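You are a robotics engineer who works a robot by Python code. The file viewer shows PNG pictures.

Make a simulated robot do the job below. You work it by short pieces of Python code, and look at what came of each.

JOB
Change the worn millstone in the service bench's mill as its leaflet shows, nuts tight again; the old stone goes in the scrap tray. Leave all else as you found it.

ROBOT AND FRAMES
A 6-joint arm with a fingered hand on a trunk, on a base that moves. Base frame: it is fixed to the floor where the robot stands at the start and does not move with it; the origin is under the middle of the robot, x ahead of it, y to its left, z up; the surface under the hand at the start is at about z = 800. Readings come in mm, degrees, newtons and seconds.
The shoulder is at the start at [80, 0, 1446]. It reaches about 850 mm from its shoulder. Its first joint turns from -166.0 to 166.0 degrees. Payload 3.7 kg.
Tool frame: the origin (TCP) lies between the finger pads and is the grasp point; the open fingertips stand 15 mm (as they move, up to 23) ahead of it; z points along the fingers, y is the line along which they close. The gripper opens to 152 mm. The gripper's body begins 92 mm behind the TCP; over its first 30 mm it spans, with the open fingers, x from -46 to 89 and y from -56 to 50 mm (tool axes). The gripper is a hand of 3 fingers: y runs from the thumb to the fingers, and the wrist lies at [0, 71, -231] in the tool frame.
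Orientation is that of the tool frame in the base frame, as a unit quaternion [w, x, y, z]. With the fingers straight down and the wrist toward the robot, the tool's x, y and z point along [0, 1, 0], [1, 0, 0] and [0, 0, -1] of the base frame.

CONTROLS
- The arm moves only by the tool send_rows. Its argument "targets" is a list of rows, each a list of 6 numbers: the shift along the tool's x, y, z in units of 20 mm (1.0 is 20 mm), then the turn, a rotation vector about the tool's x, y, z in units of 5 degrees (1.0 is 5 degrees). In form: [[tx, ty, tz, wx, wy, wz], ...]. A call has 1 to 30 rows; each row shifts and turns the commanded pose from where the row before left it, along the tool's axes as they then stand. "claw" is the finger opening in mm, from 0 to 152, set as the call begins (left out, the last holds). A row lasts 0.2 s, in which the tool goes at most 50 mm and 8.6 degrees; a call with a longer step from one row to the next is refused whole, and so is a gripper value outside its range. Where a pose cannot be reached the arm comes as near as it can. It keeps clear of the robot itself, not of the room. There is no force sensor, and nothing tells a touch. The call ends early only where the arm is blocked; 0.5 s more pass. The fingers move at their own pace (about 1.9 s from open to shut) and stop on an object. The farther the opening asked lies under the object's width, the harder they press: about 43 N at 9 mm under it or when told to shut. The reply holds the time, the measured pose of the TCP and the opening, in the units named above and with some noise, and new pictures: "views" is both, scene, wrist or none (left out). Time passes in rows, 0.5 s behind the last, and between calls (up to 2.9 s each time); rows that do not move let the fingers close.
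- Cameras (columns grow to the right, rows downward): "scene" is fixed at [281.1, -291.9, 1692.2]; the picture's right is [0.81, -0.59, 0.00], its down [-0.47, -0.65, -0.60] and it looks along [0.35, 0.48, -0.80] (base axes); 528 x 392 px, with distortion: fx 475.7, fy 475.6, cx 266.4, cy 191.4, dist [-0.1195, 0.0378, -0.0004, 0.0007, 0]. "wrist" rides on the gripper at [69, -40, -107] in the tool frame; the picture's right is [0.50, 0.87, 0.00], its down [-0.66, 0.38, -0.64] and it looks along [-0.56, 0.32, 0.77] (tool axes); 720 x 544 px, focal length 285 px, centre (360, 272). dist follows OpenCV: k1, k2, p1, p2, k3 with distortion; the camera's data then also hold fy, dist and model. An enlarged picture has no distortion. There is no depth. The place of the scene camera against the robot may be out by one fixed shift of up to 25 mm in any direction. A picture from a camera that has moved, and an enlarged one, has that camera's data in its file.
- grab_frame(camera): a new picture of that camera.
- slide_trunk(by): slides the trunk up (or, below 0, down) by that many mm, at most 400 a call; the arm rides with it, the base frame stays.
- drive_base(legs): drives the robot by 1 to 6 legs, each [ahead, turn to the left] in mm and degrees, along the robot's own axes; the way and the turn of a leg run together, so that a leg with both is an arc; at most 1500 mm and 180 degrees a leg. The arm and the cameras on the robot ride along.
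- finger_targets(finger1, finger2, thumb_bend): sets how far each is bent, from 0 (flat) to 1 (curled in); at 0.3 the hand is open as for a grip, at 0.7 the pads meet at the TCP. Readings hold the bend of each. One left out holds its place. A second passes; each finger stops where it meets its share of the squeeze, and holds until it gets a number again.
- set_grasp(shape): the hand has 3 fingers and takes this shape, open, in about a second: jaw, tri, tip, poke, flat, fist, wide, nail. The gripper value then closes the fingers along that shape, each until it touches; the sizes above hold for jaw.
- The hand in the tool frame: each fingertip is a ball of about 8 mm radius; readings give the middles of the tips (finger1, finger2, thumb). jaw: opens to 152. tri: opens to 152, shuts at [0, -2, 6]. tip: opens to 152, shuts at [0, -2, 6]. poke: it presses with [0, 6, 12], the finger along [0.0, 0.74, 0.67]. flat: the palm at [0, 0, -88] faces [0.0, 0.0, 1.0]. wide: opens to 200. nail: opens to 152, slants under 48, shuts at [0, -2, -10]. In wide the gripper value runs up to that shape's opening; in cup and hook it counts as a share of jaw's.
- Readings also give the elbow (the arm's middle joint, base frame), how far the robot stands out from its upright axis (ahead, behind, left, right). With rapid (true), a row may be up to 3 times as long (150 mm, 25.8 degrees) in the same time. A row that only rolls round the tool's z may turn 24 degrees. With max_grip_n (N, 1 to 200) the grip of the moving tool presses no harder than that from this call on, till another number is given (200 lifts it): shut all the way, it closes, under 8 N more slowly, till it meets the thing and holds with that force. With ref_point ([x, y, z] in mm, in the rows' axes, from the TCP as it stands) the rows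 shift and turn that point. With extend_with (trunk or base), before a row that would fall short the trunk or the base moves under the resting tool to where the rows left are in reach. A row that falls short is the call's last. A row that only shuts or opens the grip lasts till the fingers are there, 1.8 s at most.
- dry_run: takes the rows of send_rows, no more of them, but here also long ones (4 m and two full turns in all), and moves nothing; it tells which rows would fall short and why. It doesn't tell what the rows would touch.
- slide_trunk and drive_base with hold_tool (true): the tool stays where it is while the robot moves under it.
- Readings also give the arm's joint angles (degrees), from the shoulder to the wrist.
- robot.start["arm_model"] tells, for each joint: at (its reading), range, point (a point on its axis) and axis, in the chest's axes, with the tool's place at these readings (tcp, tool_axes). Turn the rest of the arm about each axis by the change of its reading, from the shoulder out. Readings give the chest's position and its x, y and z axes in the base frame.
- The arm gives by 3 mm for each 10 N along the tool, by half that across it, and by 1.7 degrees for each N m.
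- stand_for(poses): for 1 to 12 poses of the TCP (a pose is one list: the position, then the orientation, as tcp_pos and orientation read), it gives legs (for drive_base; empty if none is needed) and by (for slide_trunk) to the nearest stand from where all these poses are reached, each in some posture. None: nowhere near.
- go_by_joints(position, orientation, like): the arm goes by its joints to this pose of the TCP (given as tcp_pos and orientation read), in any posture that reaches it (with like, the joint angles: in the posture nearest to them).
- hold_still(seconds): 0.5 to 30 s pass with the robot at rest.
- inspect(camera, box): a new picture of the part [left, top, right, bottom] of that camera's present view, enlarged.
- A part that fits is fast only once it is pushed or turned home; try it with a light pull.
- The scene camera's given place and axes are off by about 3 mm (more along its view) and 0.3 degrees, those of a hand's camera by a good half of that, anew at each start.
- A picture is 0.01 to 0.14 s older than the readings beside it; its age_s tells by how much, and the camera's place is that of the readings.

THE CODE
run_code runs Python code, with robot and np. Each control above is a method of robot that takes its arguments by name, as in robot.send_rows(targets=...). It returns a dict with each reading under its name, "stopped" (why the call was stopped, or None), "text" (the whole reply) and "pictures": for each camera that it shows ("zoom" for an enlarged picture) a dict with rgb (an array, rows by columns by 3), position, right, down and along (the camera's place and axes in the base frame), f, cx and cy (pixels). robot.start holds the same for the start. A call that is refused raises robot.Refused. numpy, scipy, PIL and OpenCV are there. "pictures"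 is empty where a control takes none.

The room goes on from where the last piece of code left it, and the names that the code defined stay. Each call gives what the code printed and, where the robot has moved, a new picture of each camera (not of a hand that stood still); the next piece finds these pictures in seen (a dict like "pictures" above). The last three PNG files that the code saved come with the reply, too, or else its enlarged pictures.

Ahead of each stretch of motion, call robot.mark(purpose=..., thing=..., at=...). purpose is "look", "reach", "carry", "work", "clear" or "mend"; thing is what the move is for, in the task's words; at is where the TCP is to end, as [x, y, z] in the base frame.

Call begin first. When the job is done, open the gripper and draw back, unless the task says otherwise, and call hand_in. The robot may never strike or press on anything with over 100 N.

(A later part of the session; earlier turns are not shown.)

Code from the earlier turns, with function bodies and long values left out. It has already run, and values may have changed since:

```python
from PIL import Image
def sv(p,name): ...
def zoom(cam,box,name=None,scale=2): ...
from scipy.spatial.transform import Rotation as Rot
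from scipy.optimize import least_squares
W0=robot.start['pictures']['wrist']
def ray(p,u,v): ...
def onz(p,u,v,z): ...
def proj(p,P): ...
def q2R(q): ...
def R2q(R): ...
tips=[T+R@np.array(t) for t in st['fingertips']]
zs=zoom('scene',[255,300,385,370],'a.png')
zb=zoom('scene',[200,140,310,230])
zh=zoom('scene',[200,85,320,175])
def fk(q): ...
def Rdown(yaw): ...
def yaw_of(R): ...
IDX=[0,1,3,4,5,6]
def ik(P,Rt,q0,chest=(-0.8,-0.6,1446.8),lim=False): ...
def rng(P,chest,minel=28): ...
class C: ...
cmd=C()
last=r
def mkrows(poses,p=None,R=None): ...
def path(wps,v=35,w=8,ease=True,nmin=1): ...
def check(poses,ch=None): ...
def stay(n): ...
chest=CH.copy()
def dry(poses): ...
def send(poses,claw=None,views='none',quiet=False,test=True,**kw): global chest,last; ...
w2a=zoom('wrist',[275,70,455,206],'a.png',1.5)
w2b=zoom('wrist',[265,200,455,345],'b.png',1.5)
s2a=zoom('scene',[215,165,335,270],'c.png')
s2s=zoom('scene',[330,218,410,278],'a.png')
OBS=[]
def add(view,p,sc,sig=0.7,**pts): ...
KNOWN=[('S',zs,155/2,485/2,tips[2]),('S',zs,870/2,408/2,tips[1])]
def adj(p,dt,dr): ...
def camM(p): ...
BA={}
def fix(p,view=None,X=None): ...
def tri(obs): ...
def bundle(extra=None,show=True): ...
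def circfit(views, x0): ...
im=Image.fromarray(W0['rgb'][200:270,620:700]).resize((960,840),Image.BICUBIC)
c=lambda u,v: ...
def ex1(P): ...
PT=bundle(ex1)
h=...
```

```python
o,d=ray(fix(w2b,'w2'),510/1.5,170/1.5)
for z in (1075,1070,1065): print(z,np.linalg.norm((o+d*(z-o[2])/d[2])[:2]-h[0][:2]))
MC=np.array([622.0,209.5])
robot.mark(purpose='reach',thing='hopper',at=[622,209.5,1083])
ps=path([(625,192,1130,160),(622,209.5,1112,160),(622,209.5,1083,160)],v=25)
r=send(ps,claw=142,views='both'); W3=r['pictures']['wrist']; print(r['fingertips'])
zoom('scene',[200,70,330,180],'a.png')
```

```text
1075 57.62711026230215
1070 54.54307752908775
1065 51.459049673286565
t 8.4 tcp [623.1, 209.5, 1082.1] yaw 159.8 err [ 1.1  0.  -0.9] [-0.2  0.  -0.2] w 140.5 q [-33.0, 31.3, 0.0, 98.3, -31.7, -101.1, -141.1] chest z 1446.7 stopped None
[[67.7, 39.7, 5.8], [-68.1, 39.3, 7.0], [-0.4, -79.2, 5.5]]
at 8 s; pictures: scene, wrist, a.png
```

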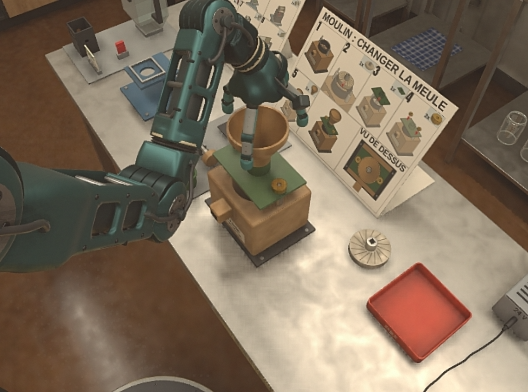

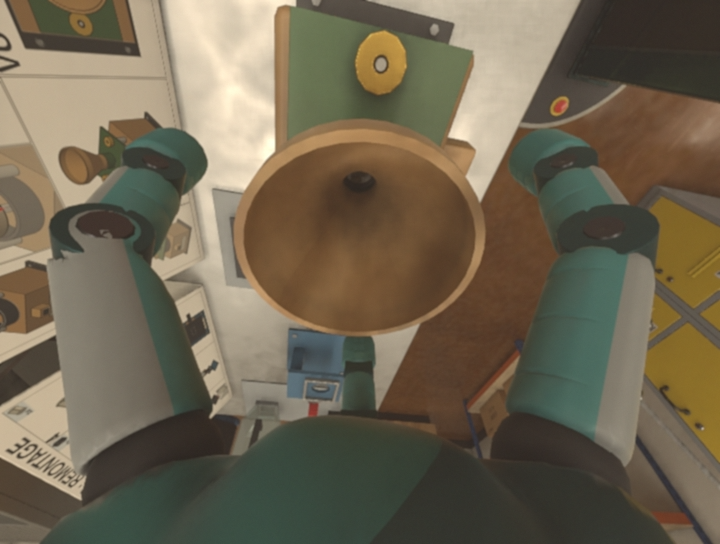

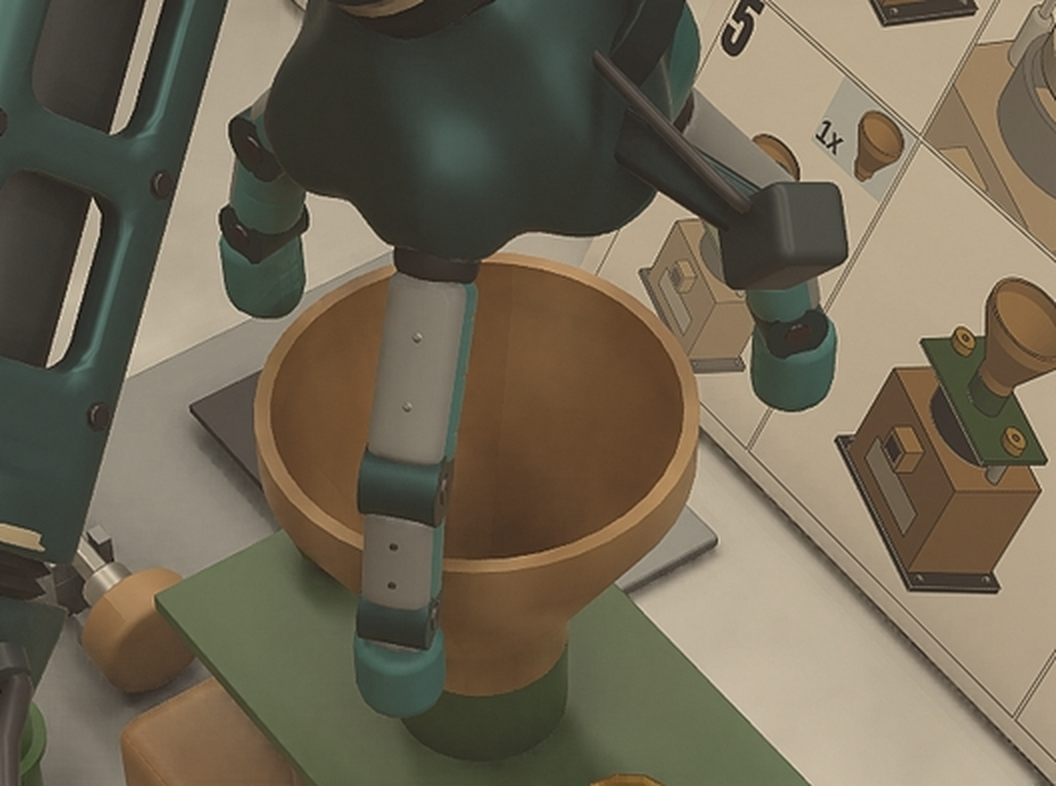

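```python
w3a=zoom('wrist',[265,0,485,166],'a.png',1.5)
w3b=zoom('wrist',[210,110,510,345],'b.png',1.5)
```

```text
at 8 s; pictures: a.png, b.png
```

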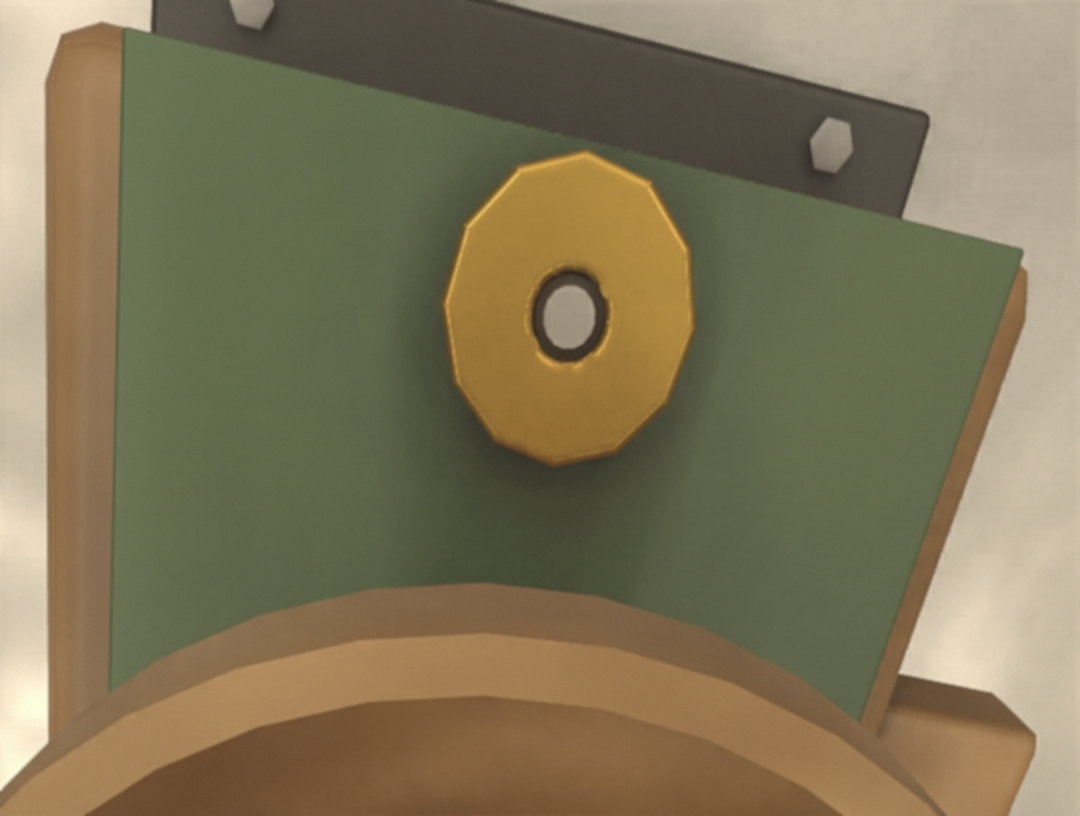

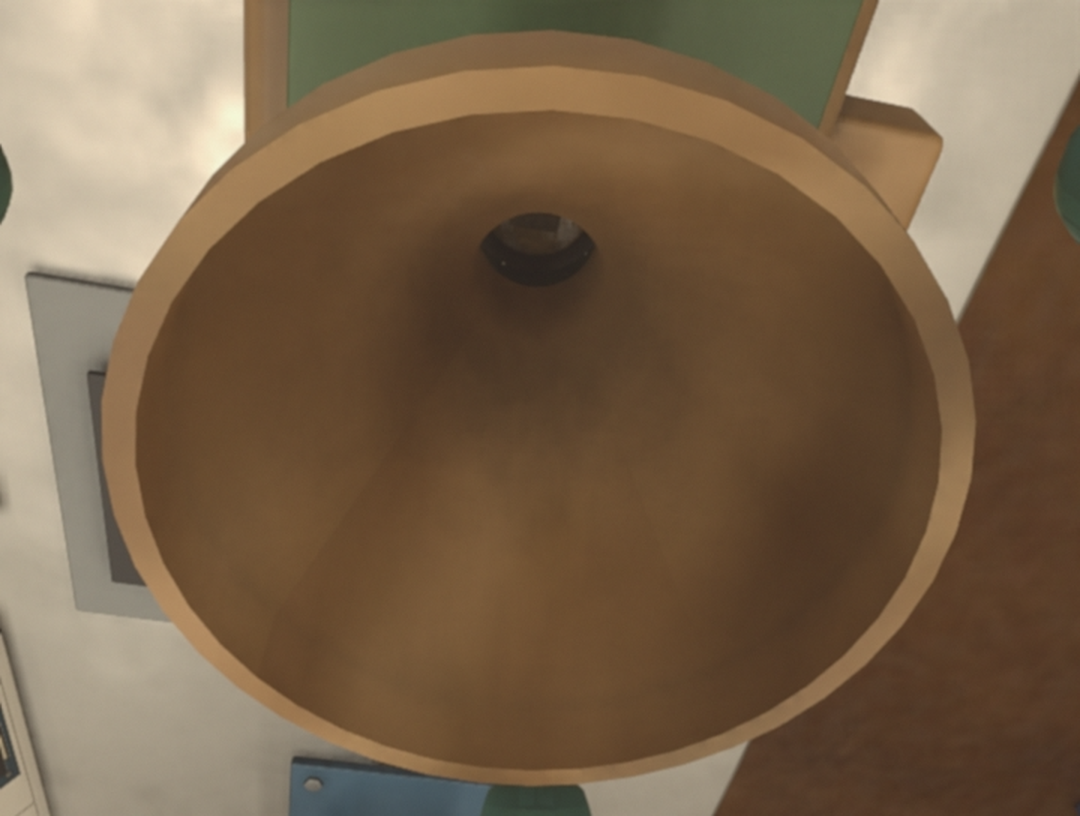

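```python
add('w3',w3a,1.5,1.0,boltB=(831,145),lidA=(124,28),lidB=(1023,250),stud1=(569,317))
PT=bundle(ex1)
h=circfit([(fix(w2b,'w2'),np.array([(108,510),(510,241),(900,530),(200,343),(800,340),(200,707),(800,715)])/1.5),(fix(zh),np.array([(237,372),(782,372),(510,175),(510,567)])/2),(fix(w3b,'w3'),np.array([(102,420),(552,66),(975,420),(540,785),(300,141),(800,150)])/1.5)],[626,217,1075,56]); print('hopper rim',h)
print(BA['w3'])
robot.mark(purpose='reach',thing='hopper',at=[622,209.5,1083])
r=send(stay(1),claw=98,max_grip_n=15); print(r['fingertips'])
```

```text
cost 5.4 S [ 0.133 16.152 -5.464 -0.115 -0.234 -0.034] M [-0.112 -0.141 -0.467 -0.111  0.12   0.06 ]
boltA [681.3 115.9 811.7] [1.7 1.5 3.4]
boltB [562.1 117.  811.7] [1.4 1.5 3.4]
lidA [675.5 127.3 973.3] [1.5 1.3 2.4]
lidB [567.6 128.5 973.3] [1.2 1.3 2.4]
sq1 [769.9   6.6 835. ] [3.3 1.3 4.3]
sq2 [768.7  -4.2 835. ] [3.3 1.3 4.3]
sq3 [758.1  -3.  835. ] [3.2 1.3 4.3]
sq4 [759.1   7.9 835. ] [3.2 1.3 4.3]
stud1 [621.7 143.4 989.6] [1.3 1.4 2.4]
hopper rim (array([ 622.278,  210.774, 1086.007,   55.377]), np.float64(1.1502192229197092))
[ 0.214 -0.516  0.089  0.023 -0.057  0.05 ]
t 10.0 tcp [623.1, 210.2, 1080.8] yaw 160.0 err [ 1.1  0.7 -2.2] [-0.2  0.1  0. ] w 103.0 q [-33.1, 31.2, 0.0, 98.3, -31.7, -101.1, -141.1] chest z 1447.5 stopped None
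[[50.5, 28.6, 6.2], [-52.7, 30.9, 5.1], [-0.2, -59.4, 7.0]]
at 10 s; pictures: scene, wrist
```

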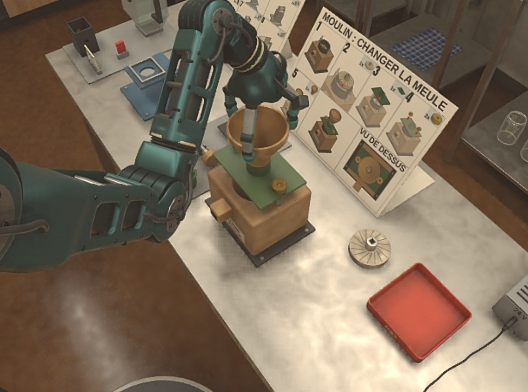

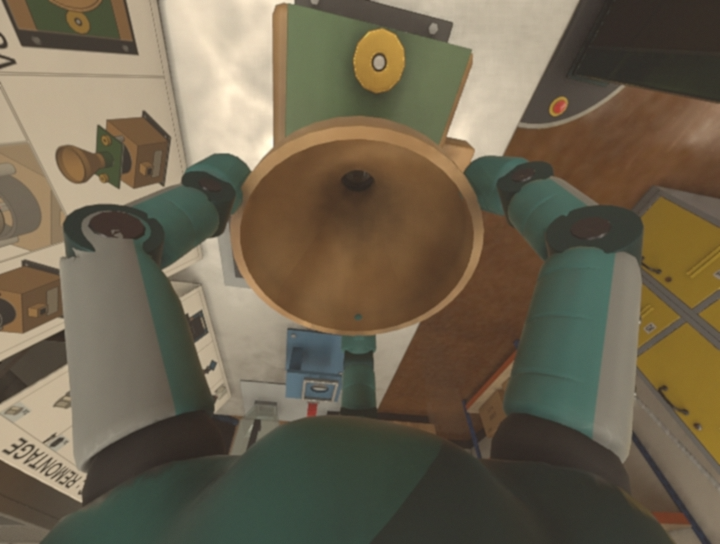

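```python
HOP_ON=(cmd.p.copy(),160); Wh0=seen['wrist']
robot.mark(purpose='carry',thing='hopper',at=[622,209.5,1133])
r=send(path([(622,209.5,1133,160)],v=12),views='both'); print(r['fingertips'])
sh=zoom('scene',[205,95,315,200],'a.png')
```

```text
t 11.5 tcp [624.2, 210.6, 1133.0] yaw 160.0 err [2.2 1.1 0. ] [-0.2  0.1 -0. ] w 102.7 q [-33.0, 36.3, 0.0, 101.6, -32.8, -108.2, -145.7] chest z 1446.8 stopped None
[[50.5, 28.6, 6.2], [-53.1, 30.1, 6.0], [-0.2, -59.4, 7.0]]
at 12 s; pictures: scene, wrist, a.png
```

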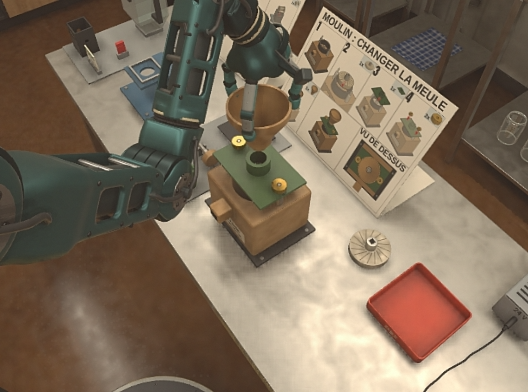

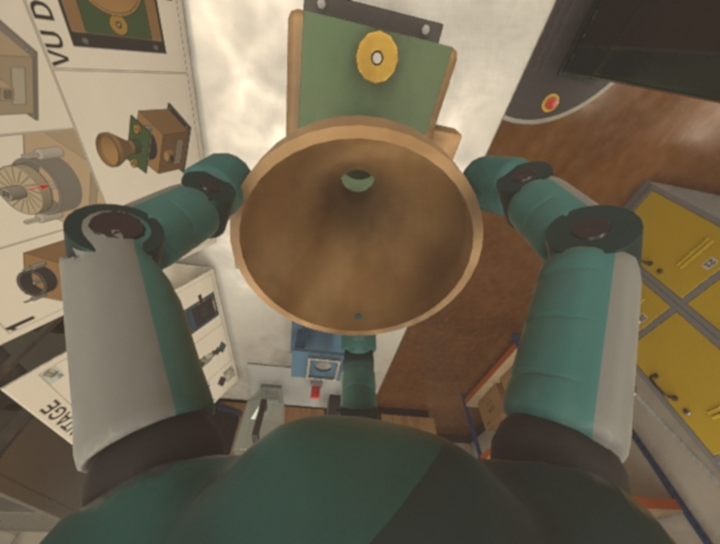

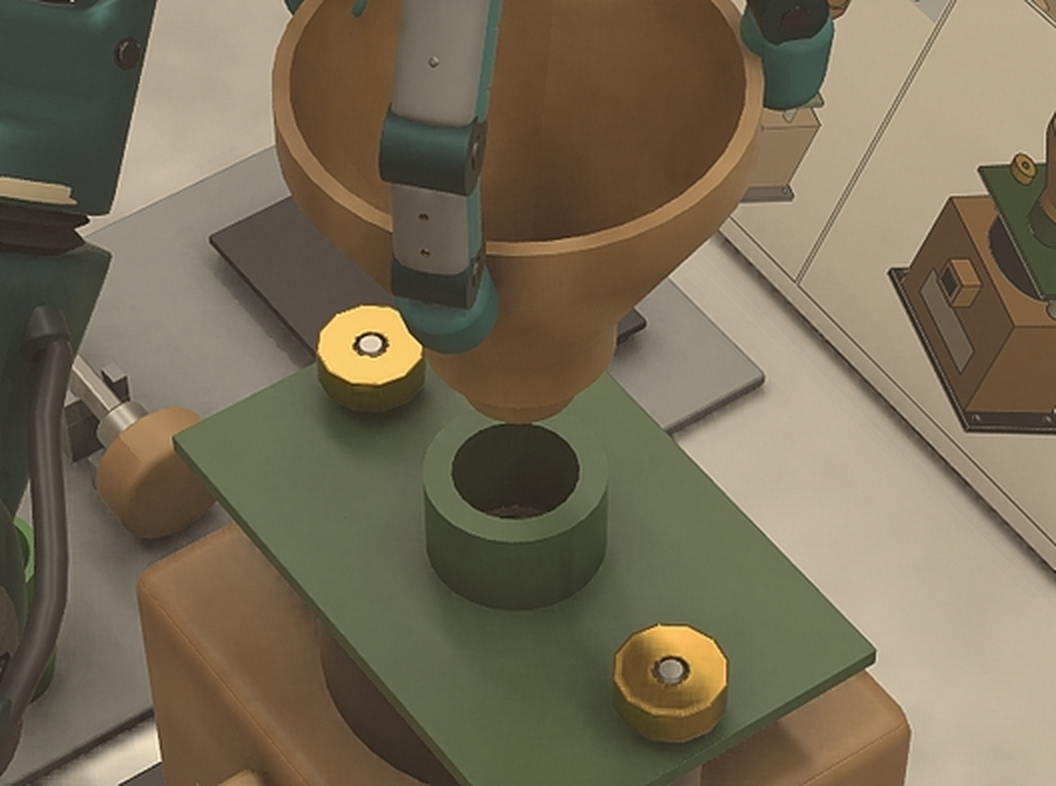

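```python
F=fix(sh)
def z_at_radius(p,u,v,c,rad,z0):
    o,d=ray(p,u,v); f=lambda z:np.linalg.norm((o+d*(z[0]-o[2])/d[2])[:2]-c)-rad
    return least_squares(f,[z0]).x[0]
def zc(p,u,v,c):
    o,d=ray(p,u,v); s=((c-o[:2])@d[:2])/(d[:2]@d[:2]); P=o+s*d; return P.round(1),np.linalg.norm(P[:2]-c).round(1)
MC=np.array([622.3,210.5])
print('collar top',zc(F,516/2,471/2,MC)); zt=zc(F,516/2,471/2,MC)[0][2]
print('collar outer/inner d',np.linalg.norm(onz(F,423/2,471/2,zt)-onz(F,608/2,471/2,zt)),np.linalg.norm(onz(F,452/2,471/2,zt)-onz(F,580/2,471/2,zt)))
print('studs',onz(F,670/2,669/2,PT['stud1'][2]),onz(F,371/2,343/2,PT['stud1'][2]))
print('shoulder z',z_at_radius(F,520/2,407/2,MC,23,1060),'spigot z',[z_at_radius(F,520/2,424/2,MC,rr,1040) for rr in (14,15,15.5)])
print('rim near z',z_at_radius(F,520/2,255/2,MC,55.3,1130))
# nut: near top edge and near bottom edge
N1=PT['stud1'][:2]
print('nut top',z_at_radius(F,673/2,713/2,N1,14.7,990),'bottom',z_at_radius(F,673/2,743/2,N1,14.7,975),'dia',np.linalg.norm(onz(F,612/2,672/2,987)-onz(F,730/2,672/2,987)))
print('plate bottom corner',tri([ray(fix(s2a),393/2,767/2),ray(fix(w2a,'w2'),902/1.5,219/1.5)]))
ps=path([(620,170,1135,158),(600,20,1085,148),(570,-160,975,135),(565,-190,925,133)])
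for o in check(ps): print(o)
print(dry(ps))
```

```text
collar top (array([ 622.5,  210.4, 1001.7]), np.float64(0.2))
collar outer/inner d 47.31352977309993 32.73590205175358
studs [621.616 143.487 989.554] [623.553 278.647 989.554]
shoulder z 1051.6457603233487 spigot z [np.float64(1035.3828291105615), np.float64(1036.5111699607664), np.float64(1037.0750805700932)]
rim near z 1136.4800472202548
nut top 990.8565425648499 bottom 978.4156003911694 dia 29.512211410384772
plate bottom corner [543.079 108.242 803.239]
(array([ 621.,  189., 1135.]), 159, array([ -31.,   35.,  105.,  -32., -109., -148.]), np.float64(0.0), True)
(array([ 619.,  156., 1134.]), 157, array([ -27.,   33.,  109.,  -32., -110., -150.]), np.float64(0.0), True)
(array([ 615.,  123., 1128.]), 155, array([ -23.,   30.,  113.,  -31., -111., -151.]), np.float64(0.0), True)
(array([ 611.,   91., 1117.]), 153, array([ -19.,   27.,  115.,  -30., -110., -152.]), np.float64(0.0), True)
(array([ 606.,   60., 1103.]), 151, array([ -15.,   24.,  117.,  -28., -108., -153.]), np.float64(0.0), True)
(array([ 601.,   30., 1089.]), 149, array([ -11.,   22.,  118.,  -27., -106., -153.]), np.float64(0.0), True)
(array([ 597.,   -1., 1076.]), 147, array([  -6.,   19.,  119.,  -25., -104., -154.]), np.float64(0.0), True)
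(array([ 592.,  -31., 1062.]), 144, array([  -2.,   17.,  119.,  -23., -101., -154.]), np.float64(0.0), True)
(array([ 587.,  -61., 1047.]), 142, array([   3.,   15.,  118.,  -22.,  -97., -155.]), np.float64(0.0), True)
(array([ 582.,  -90., 1030.]), 140, array([   8.,   13.,  116.,  -20.,  -94., -155.]), np.float64(0.0), True)
(array([ 577., -118., 1012.]), 138, array([  12.,   12.,  113.,  -19.,  -89., -156.]), np.float64(0.0), True)
(array([ 573., -144.,  991.]), 136, array([  16.,   11.,  110.,  -17.,  -84., -156.]), np.float64(0.0), True)
(array([ 569., -167.,  966.]), 135, array([  20.,   10.,  105.,  -17.,  -79., -156.]), np.float64(0.0), True)
(array([ 566., -184.,  937.]), 133, array([  22.,    9.,   99.,  -16.,  -72., -156.]), np.float64(0.0), True)
(array([ 565., -190.,  925.]), 133, array([  23.,    9.,   97.,  -16.,  -70., -156.]), np.float64(0.0), True)
(True, 'every row is in reach\nfingertips at the last pose, as now bent (base frame): [[509.0, -202.0, 920.0], [584.0, -131.0, 920.0], [606.0, -233.0, 919.0]]')
at 12 s; pictures: scene, wrist
```

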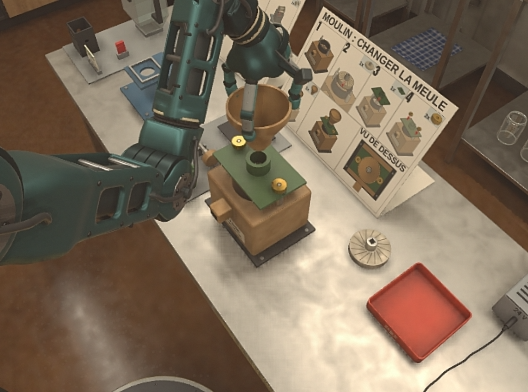

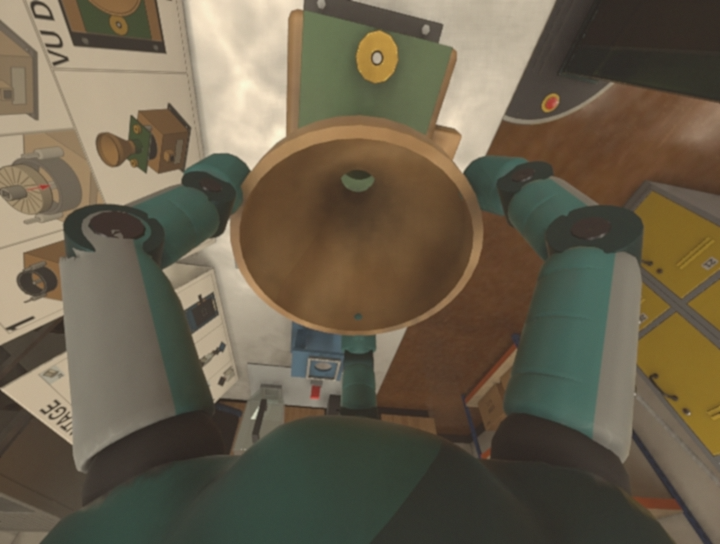

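```python
robot.mark(purpose='carry',thing='hopper',at=[570,-180,895])
ps=path([(620,170,1135,158),(600,20,1085,148),(574,-155,975,136),(570,-180,925,135)],v=38)+[(np.array([570,-180,z]),Rdown(135)) for z in (915,908,904)]
r=send(ps,views='both'); Wa=r['pictures']['wrist']
sa=zoom('scene',[300,290,420,385],'a.png')
```

```text
t 15.4 tcp [570.8, -177.9, 903.6] yaw 135.0 err [ 0.8  2.1 -0.4] [-0.2  0.3  0. ] w 102.7 q [21.5, 8.9, 0.0, 93.1, -16.6, -65.5, -154.7] chest z 1446.8 stopped None
at 15 s; pictures: scene, wrist, a.png
```

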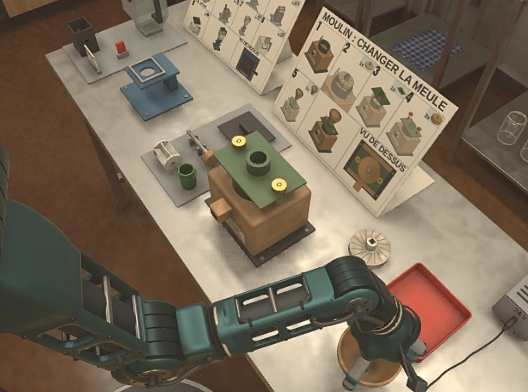

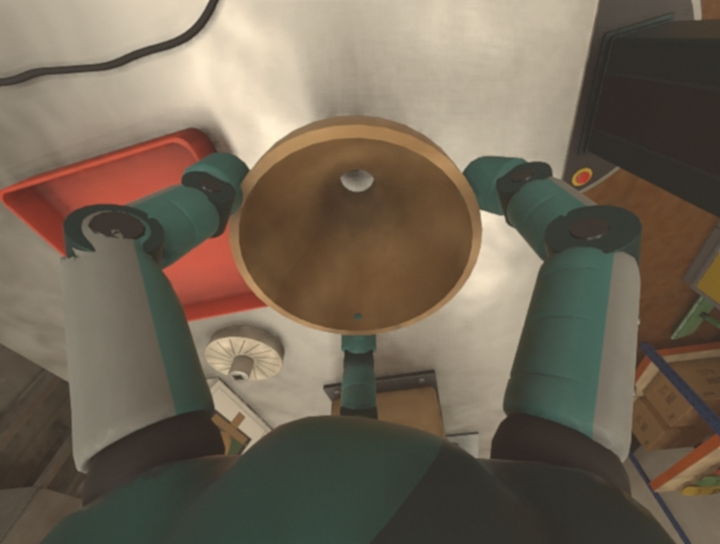

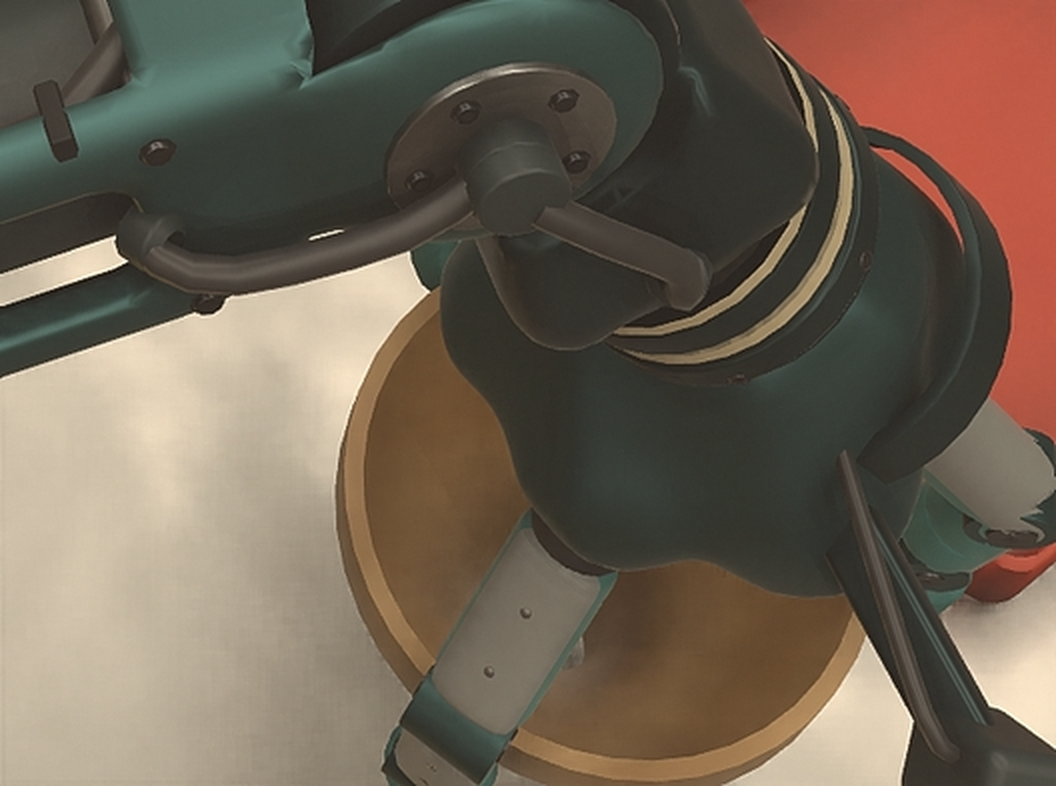

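```python
ref_lid=zoom('scene',[208,122,312,212],'a.png')
w4a=zoom('wrist',[190,315,300,398],'b.png',1.5)
w4b=zoom('wrist',[315,345,455,451],'c.png',1.5)
ref_n1=zoom('scene',[262,170,298,198]); ref_n2=zoom('scene',[221,127,257,155])
```

```text
at 15 s; pictures: a.png, b.png, c.png
```

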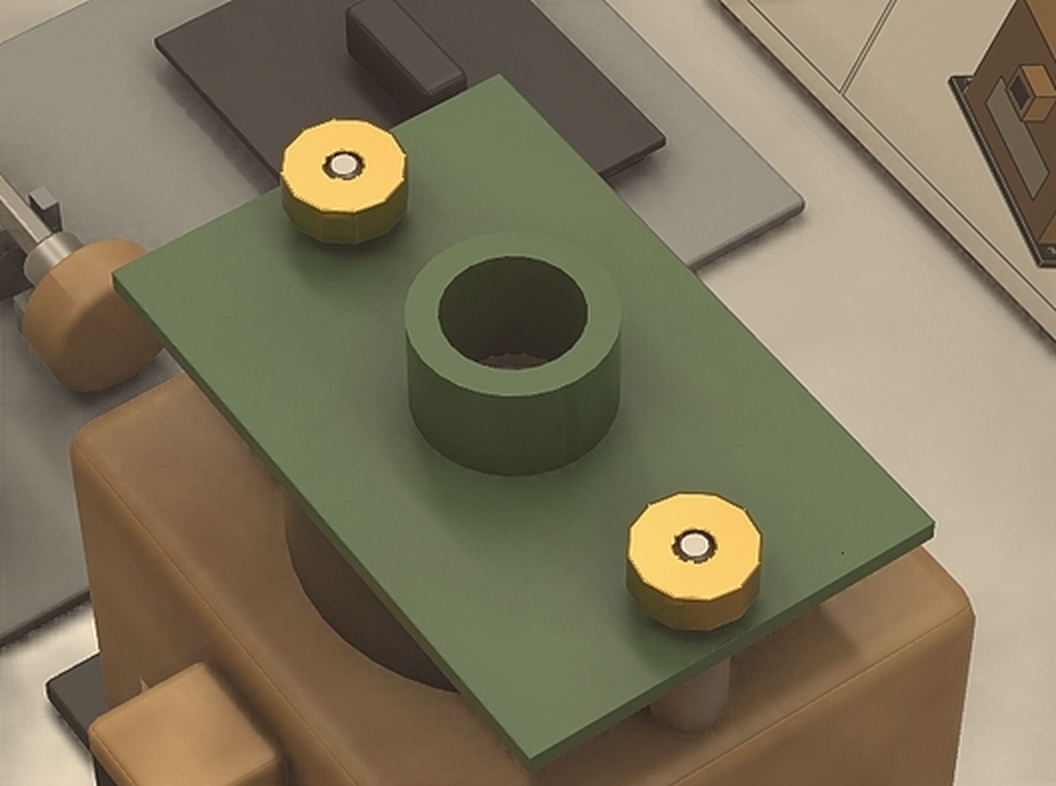

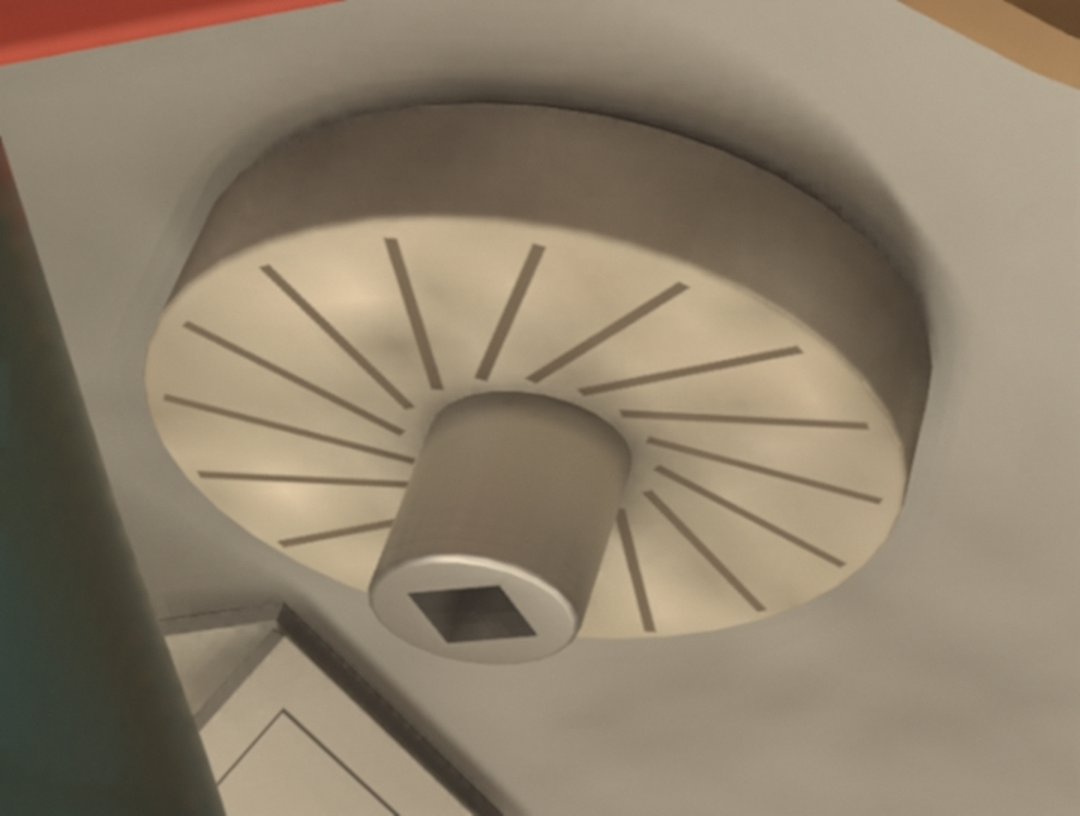

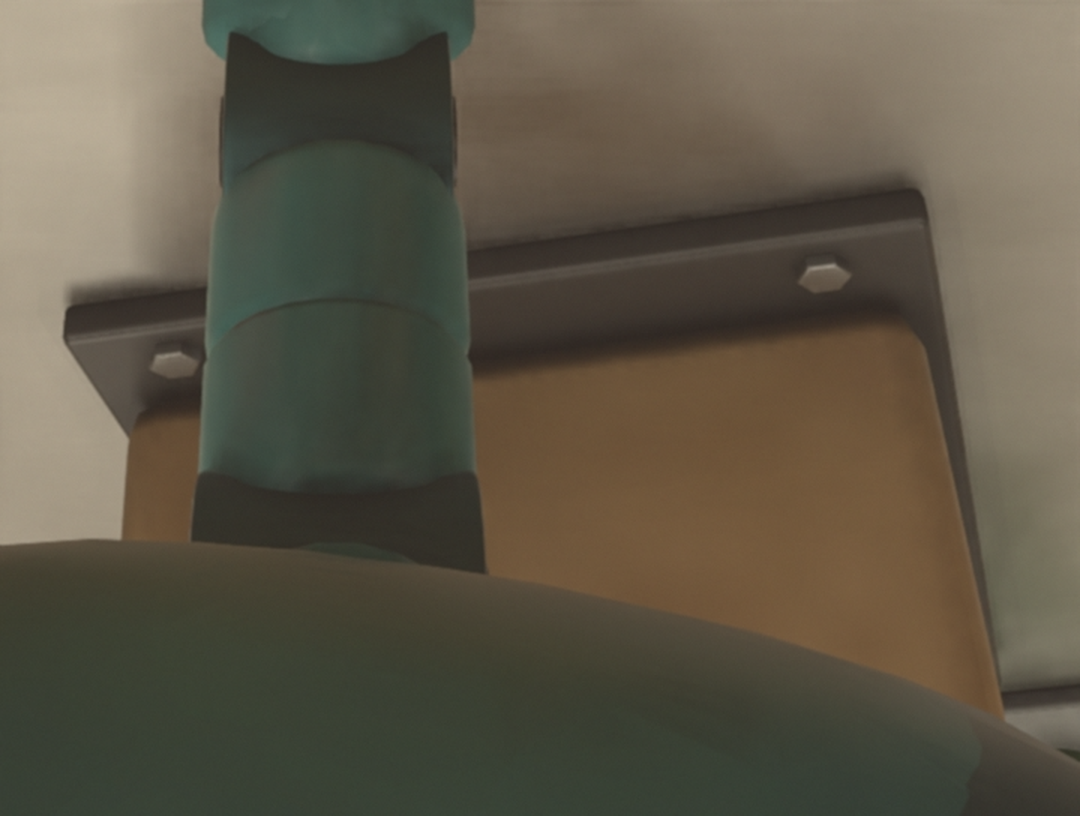

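```python
add('w4',w4a,1.5,1.2,sq2=(408,593),sq3=(500,585),sq4=(537,636),sq1=(447,643))
add('w4',w4b,1.5,1.2,boltA=(174,365),boltB=(824,277))
PT=bundle(ex1)
SC=np.mean([PT[k] for k in ('sq1','sq2','sq3','sq4')],0); print('stone',SC)
A=fix(w4a,'w4'); B=fix(s2s)
top=circfit([(A,np.array([(146,375),(430,215),(905,480),(620,638),(700,272)])/1.5),(B,np.array([(252,345),(490,143),(801,405),(560,616)])/2)],[764,2,815,45]); print('stone top',top)
print('stone bottom',z_at_radius(A,480/1.5,102/1.5,top[0][:2],top[0][3],800),z_at_radius(B,520/2,662/2,top[0][:2],top[0][3],800))
hub=circfit([(A,np.array([(369,595),(578,620),(500,663)])/1.5),(B,np.array([(478,300),(545,241),(625,308),(556,367)])/2)],[764,2,835,12]); print('hub',hub)
F=fix(ref_lid); LZ=PT['lidA'][2]
LC=[onz(F,u/2,v/2,LZ) for u,v in [(934,522),(531,758),(112,273),(500,73)]]; print(LC,np.mean(LC,0))
print([onz(F,u/2,v/2,PT['stud1'][2]) for u,v in [(694,544),(343,163)]])
```

```text
cost 8.0 S [-0.4   15.567 -2.837 -0.128 -0.163 -0.028] M [-0.351  0.506 -0.205 -0.174  0.126  0.049]
boltA [681.9 117.2 809. ] [1.3 1.1 2.5]
boltB [561.9 118.4 809. ] [1.1 1.  2.5]
lidA [676.  128.5 972.1] [1.2 1.  2.2]
lidB [567.5 129.6 972.1] [1.  0.9 2.2]
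sq1 [768.1   5.6 837.6] [1.5 1.  2.3]
sq2 [766.7  -5.1 837.5] [1.5 0.9 2.4]
sq3 [755.9  -3.9 837.6] [1.4 0.9 2.3]
sq4 [757.1   6.9 837.6] [1.5 0.9 2.4]
stud1 [621.8 144.7 988.4] [1.1 1.  2.2]
stone [761.95    0.895 837.566]
stone top (array([761.564,   0.796, 815.34 ,  44.835]), np.float64(0.6277845629497776))
stone bottom 798.728017776826 799.657398325358
hub (array([761.946,   0.901, 837.122,  11.783]), np.float64(0.08942173573508683))
[array([676.275, 128.447, 972.069]), array([567.589, 129.487, 972.069]), array([569.07 , 296.697, 972.069]), array([678.492, 295.951, 972.069])] [622.857 212.645 972.069]
[array([621.905, 144.893, 988.394]), array([623.541, 280.877, 988.394])]
at 15 s; pictures: none, as the robot has not moved
```

```python
r=send([(np.array([570,-180,z]),Rdown(135)) for z in (900,897,895.5)],views='wrist'); Wb=r['pictures']['wrist']
HOP_OFF=(cmd.p.copy(),135)
robot.mark(purpose='clear',thing='hopper',at=[570,-180,895.5])
r=send(stay(1),claw=135,views='both'); Wc=r['pictures']['wrist']; print(r['fingertips'])
```

```text
t 16.5 tcp [571.1, -179.6, 896.3] yaw 135.0 err [1.1 0.4 0.8] [-0.3  0.2  0. ] w 102.6 q [21.5, 8.9, 0.0, 91.4, -16.9, -63.9, -154.1] chest z 1446.9 stopped None
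t 18.0 tcp [571.2, -179.6, 895.9] yaw 135.0 err [1.2 0.4 0.4] [-0.2  0.3  0. ] w 132.6 q [21.4, 8.8, 0.0, 91.4, -16.9, -63.8, -154.1] chest z 1446.8 stopped None
[[65.6, 38.0, 7.0], [-66.2, 37.0, 6.1], [0.2, -75.7, 5.6]]
at 18 s; pictures: scene, wrist
```

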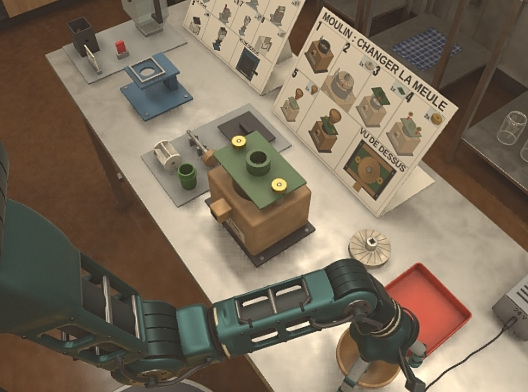

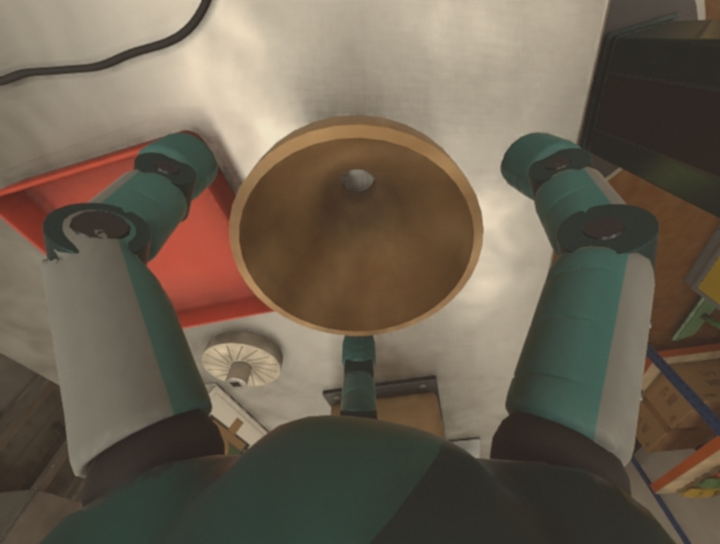

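```python
N1=np.array([621.9,144.8]); N2=np.array([623.5,280.8])
print(' '*10+''.join(str(abs(y)//10%10) for y in range(200,-181,-10)))
for P in [(*N1,990),(*N1,1020),(*N2,990),(*N2,1020)]: print(' '*9,rng(P,chest,22))
robot.mark(purpose='clear',thing='hopper',at=[571,-176,945])
send(path([(570,-180,925,135),(571,-174,948,134)],v=22),quiet=True)
robot.mark(purpose='reach',thing='near nut',at=[621.9,144.8,1020])
ps=path([(590,-60,1015,122),(615,95,1040,102),(621.9,144.8,1022,95)],v=38)
print([o[2][4] for o in check(ps)])
r=send(ps,claw=40,views='both'); print(r['text'])
s5=zoom('scene',[225,105,335,205],'a.png')
```

```text
098765432109876543210123456789012345678
          l##########llllllllllllllll#########lll
          l#########lllllllllllllllll#########lll
          ############l.........#############llll
          ###########lll......llll##########lllll
[np.float64(-79.0), np.float64(-85.0), np.float64(-91.0), np.float64(-97.0), np.float64(-103.0), np.float64(-108.0), np.float64(-112.0), np.float64(-116.0), np.float64(-120.0), np.float64(-121.0), np.float64(-121.0)]
would fall short: row 8, 9, 10, 11 (row 8: joint 5 at its end (1 is at the shoulder); short by 11.0 mm and 1.0 degrees; no clear posture reaches the last pose from here; it does with the tool turned by [23.0, -19.0, 0.0] degrees about the base axes; with extend_with the robot looks for a place from which the rows are in reach)
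fingertips at the last pose, as now bent (base frame): [[554.0, 178.0, 1016.0], [686.0, 189.0, 1016.0], [630.0, 71.0, 1016.0]]
Traceback (most recent call last):
  File "code29", line 9, in <module>
    r=send(ps,claw=40,views='both'); print(r['text'])
  File "code13", line 12, in send
    if not ok: print(t); raise RuntimeError('dry run')
                         ^^^^^^^^^^^^^^^^^^^^^^^^^^^^^
RuntimeError: dry run
at 19 s; pictures: scene, wrist
```

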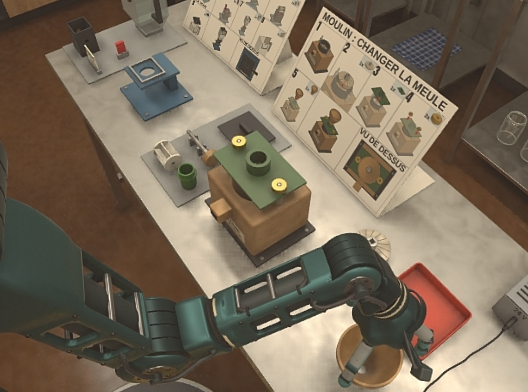

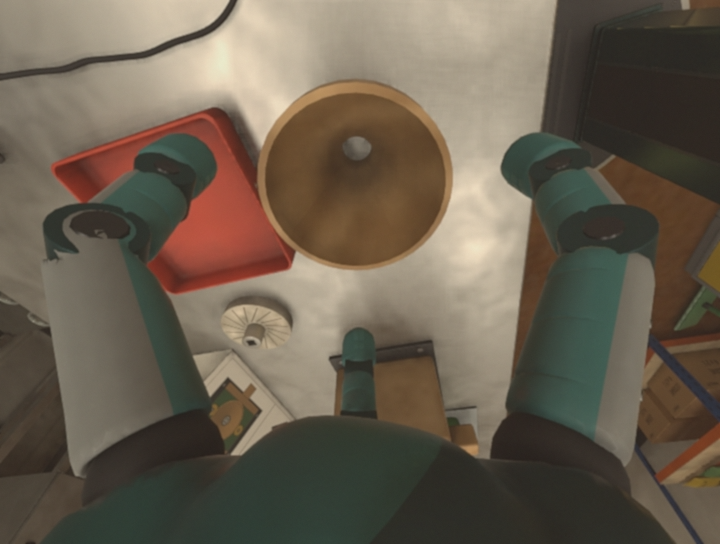

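```python
for P,ys in [((*N1,990),(92,96,100,104,190,194,198)),((*N1,1000),(100,104,108)),((*N1,1020),(108,112,116,186,190,194)),((*N2,990),(84,90,96,200,204,208))]:
    q=np.array([-10,30,0,80,-30,-90,-100.])
    for y in ys:
        q,e,ok=ik(np.array(P),Rdown(y),np.array([-15,35,0,70,-30,-90,-100 if y<150 else -165]),chest); print(P,y,q[IDX].round(1),round(e,1))
ps=path([(590,-60,1012,130),(616,100,1036,121),(621.9,144.8,1020,117)],v=38)
print([o[2][4] for o in check(ps)])
robot.mark(purpose='reach',thing='near nut',at=[621.9,144.8,1020])
r=send(ps,claw=40,views='both'); print(r['text'])
s5=zoom('scene',[225,105,335,205],'a.png')
```

```text
(np.float64(621.9), np.float64(144.8), 990) 92 [ -26.8   33.1   73.3  -41.5 -118.4  -81.7] 0.0
(np.float64(621.9), np.float64(144.8), 990) 96 [ -27.1   32.3   74.8  -42.1 -116.5  -85.2] 0.0
(np.float64(621.9), np.float64(144.8), 990) 100 [ -27.3   31.4   76.4  -42.5 -114.6  -88.7] 0.0
(np.float64(621.9), np.float64(144.8), 990) 104 [ -27.4   30.5   78.   -42.6 -112.6  -92.2] 0.0
(np.float64(621.9), np.float64(144.8), 990) 190 [ -20.3   17.1  100.4   -6.7  -78.  -170.7] 0.0
(np.float64(621.9), np.float64(144.8), 990) 194 [ -19.6   17.   100.6   -3.7  -77.7 -175. ] 0.0
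(np.float64(621.9), np.float64(144.8), 990) 198 [ -18.8   16.9  100.6   -0.5  -77.6 -179.3] 0.0
(np.float64(621.9), np.float64(144.8), 1000) 100 [ -27.3   31.8   78.   -43.1 -116.   -90.2] 0.0
(np.float64(621.9), np.float64(144.8), 1000) 104 [ -27.4   30.9   79.5  -43.2 -114.   -93.6] 0.0
(np.float64(621.9), np.float64(144.8), 1000) 108 [ -27.6   30.1   81.   -43.1 -112.1  -97. ] 0.0
(np.float64(621.9), np.float64(144.8), 1020) 108 [ -27.6   31.    83.8  -44.3 -114.8  -99.8] 0.0
(np.float64(621.9), np.float64(144.8), 1020) 112 [ -27.6   30.2   85.3  -43.9 -112.8 -103.1] 0.0
(np.float64(621.9), np.float64(144.8), 1020) 116 [ -27.7   29.4   86.8  -43.4 -110.8 -106.4] 0.0
(np.float64(621.9), np.float64(144.8), 1020) 186 [ -21.    19.2  104.2   -9.6  -84.4 -167.4] 0.0
(np.float64(621.9), np.float64(144.8), 1020) 190 [ -20.3   19.   104.4   -6.6  -83.9 -171.4] 0.0
(np.float64(621.9), np.float64(144.8), 1020) 194 [ -19.6   18.9  104.6   -3.6  -83.7 -175.3] 0.0
(np.float64(623.5), np.float64(280.8), 990) 84 [ -38.8   57.4   24.3  -29.  -109.8  -48.3] 0.0
(np.float64(623.5), np.float64(280.8), 990) 90 [ -39.3   53.9   32.   -32.1 -110.6  -55.5] 0.0
(np.float64(623.5), np.float64(280.8), 990) 96 [ -39.7   51.2   37.7  -34.7 -110.   -62.2] 0.0
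(np.float64(623.5), np.float64(280.8), 990) 200 [ -35.2   27.3   83.6  -10.2  -72.2 -165.1] 0.0
(np.float64(623.5), np.float64(280.8), 990) 204 [ -34.6   27.1   84.    -7.2  -71.7 -169.6] 0.0
(np.float64(623.5), np.float64(280.8), 990) 208 [ -34.    27.    84.2   -4.1  -71.4 -174.1] 0.0
[np.float64(-78.0), np.float64(-84.0), np.float64(-89.0), np.float64(-94.0), np.float64(-98.0), np.float64(-101.0), np.float64(-105.0), np.float64(-107.0), np.float64(-110.0), np.float64(-110.0), np.float64(-110.0)]
t 21.9 tcp [620.0, 146.6, 1019.6] yaw 117.2 err [-1.9  1.8 -0.4] [-0.2  0.2  0.2] w 39.9 q [-28.1, 28.9, 0.0, 87.3, -43.4, -110.6, -107.1] chest z 1446.8 stopped None
time: 21.9
tcp_pos: [620.0, 146.6, 1019.6]
orientation: [-0.002, -0.235, 0.972, -0.001]
width: 39.9
shape: jaw
bend: [0.6, 0.6, 0.6]
fingertips: [[23.7, 14.3, 6.2], [-23.8, 13.8, 6.2], [0.1, -27.7, 5.5]]
joint angles: [-28.1, 28.9, 0.0, 87.3, -43.4, -110.6, -107.1]
elbow: [367.8, 90.7, 1162.6]
joints allow a turn about the tool's z of: [0.0, -70.0]
trunk travel left (down, up): [-807.0, 33.0]
robot x, y, heading: [114.4, -0.3, 0.1]
stands out: [557.0, 268.0, 304.0, 304.0]
chest position: [115.2, -1.2, 1446.8]
chest axes: [[1.0, 0.0, 0.0], [0.0, 1.0, 0.0], [0.0, 0.0, 1.0]]
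at 22 s; pictures: scene, wrist, a.png
```

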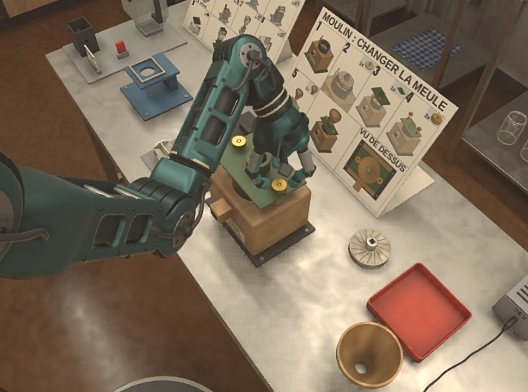

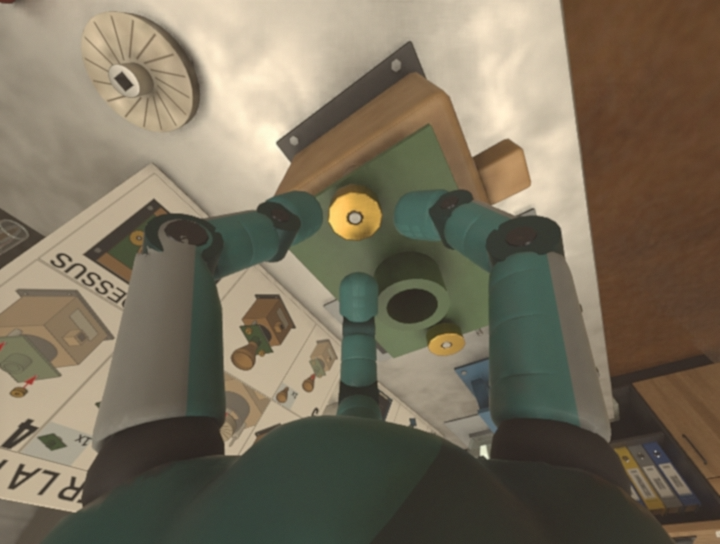

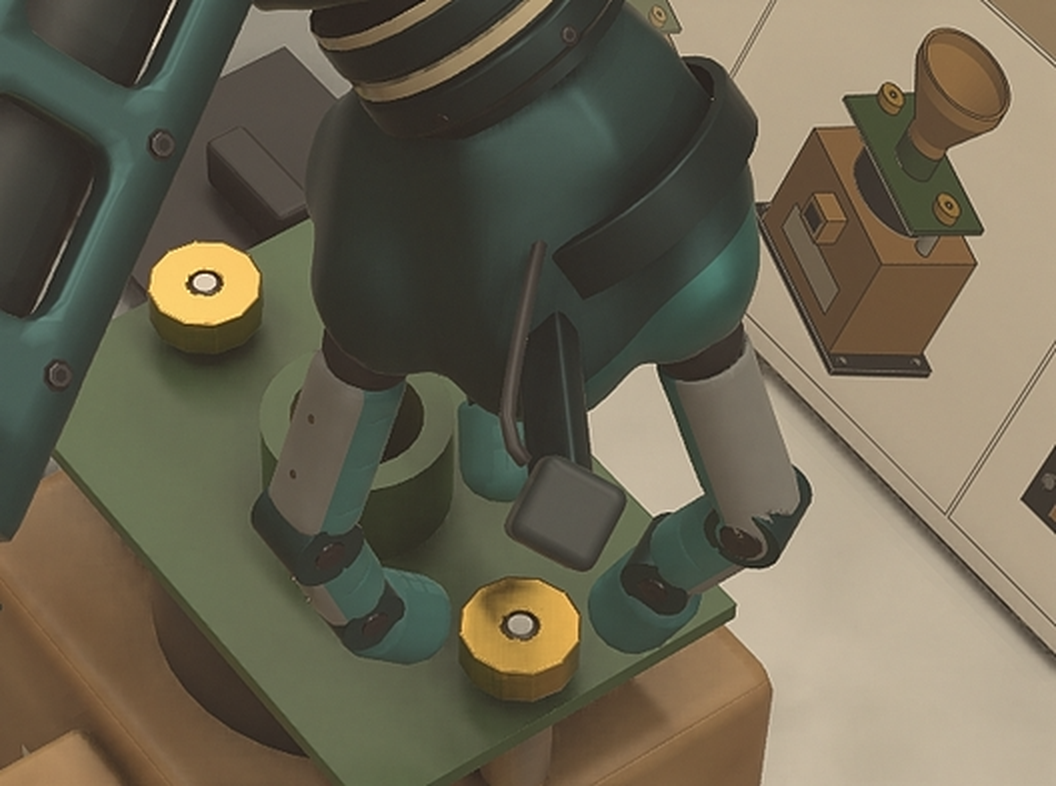

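```python
w5a=zoom('wrist',[130,130,370,311],'a.png',1.5)
w5b=zoom('wrist',[290,175,500,365],'b.png',1.5)
w5c=zoom('wrist',[60,0,440,170],'c.png',1.5); R5=last
```

```text
at 22 s; pictures: a.png, b.png, c.png
```

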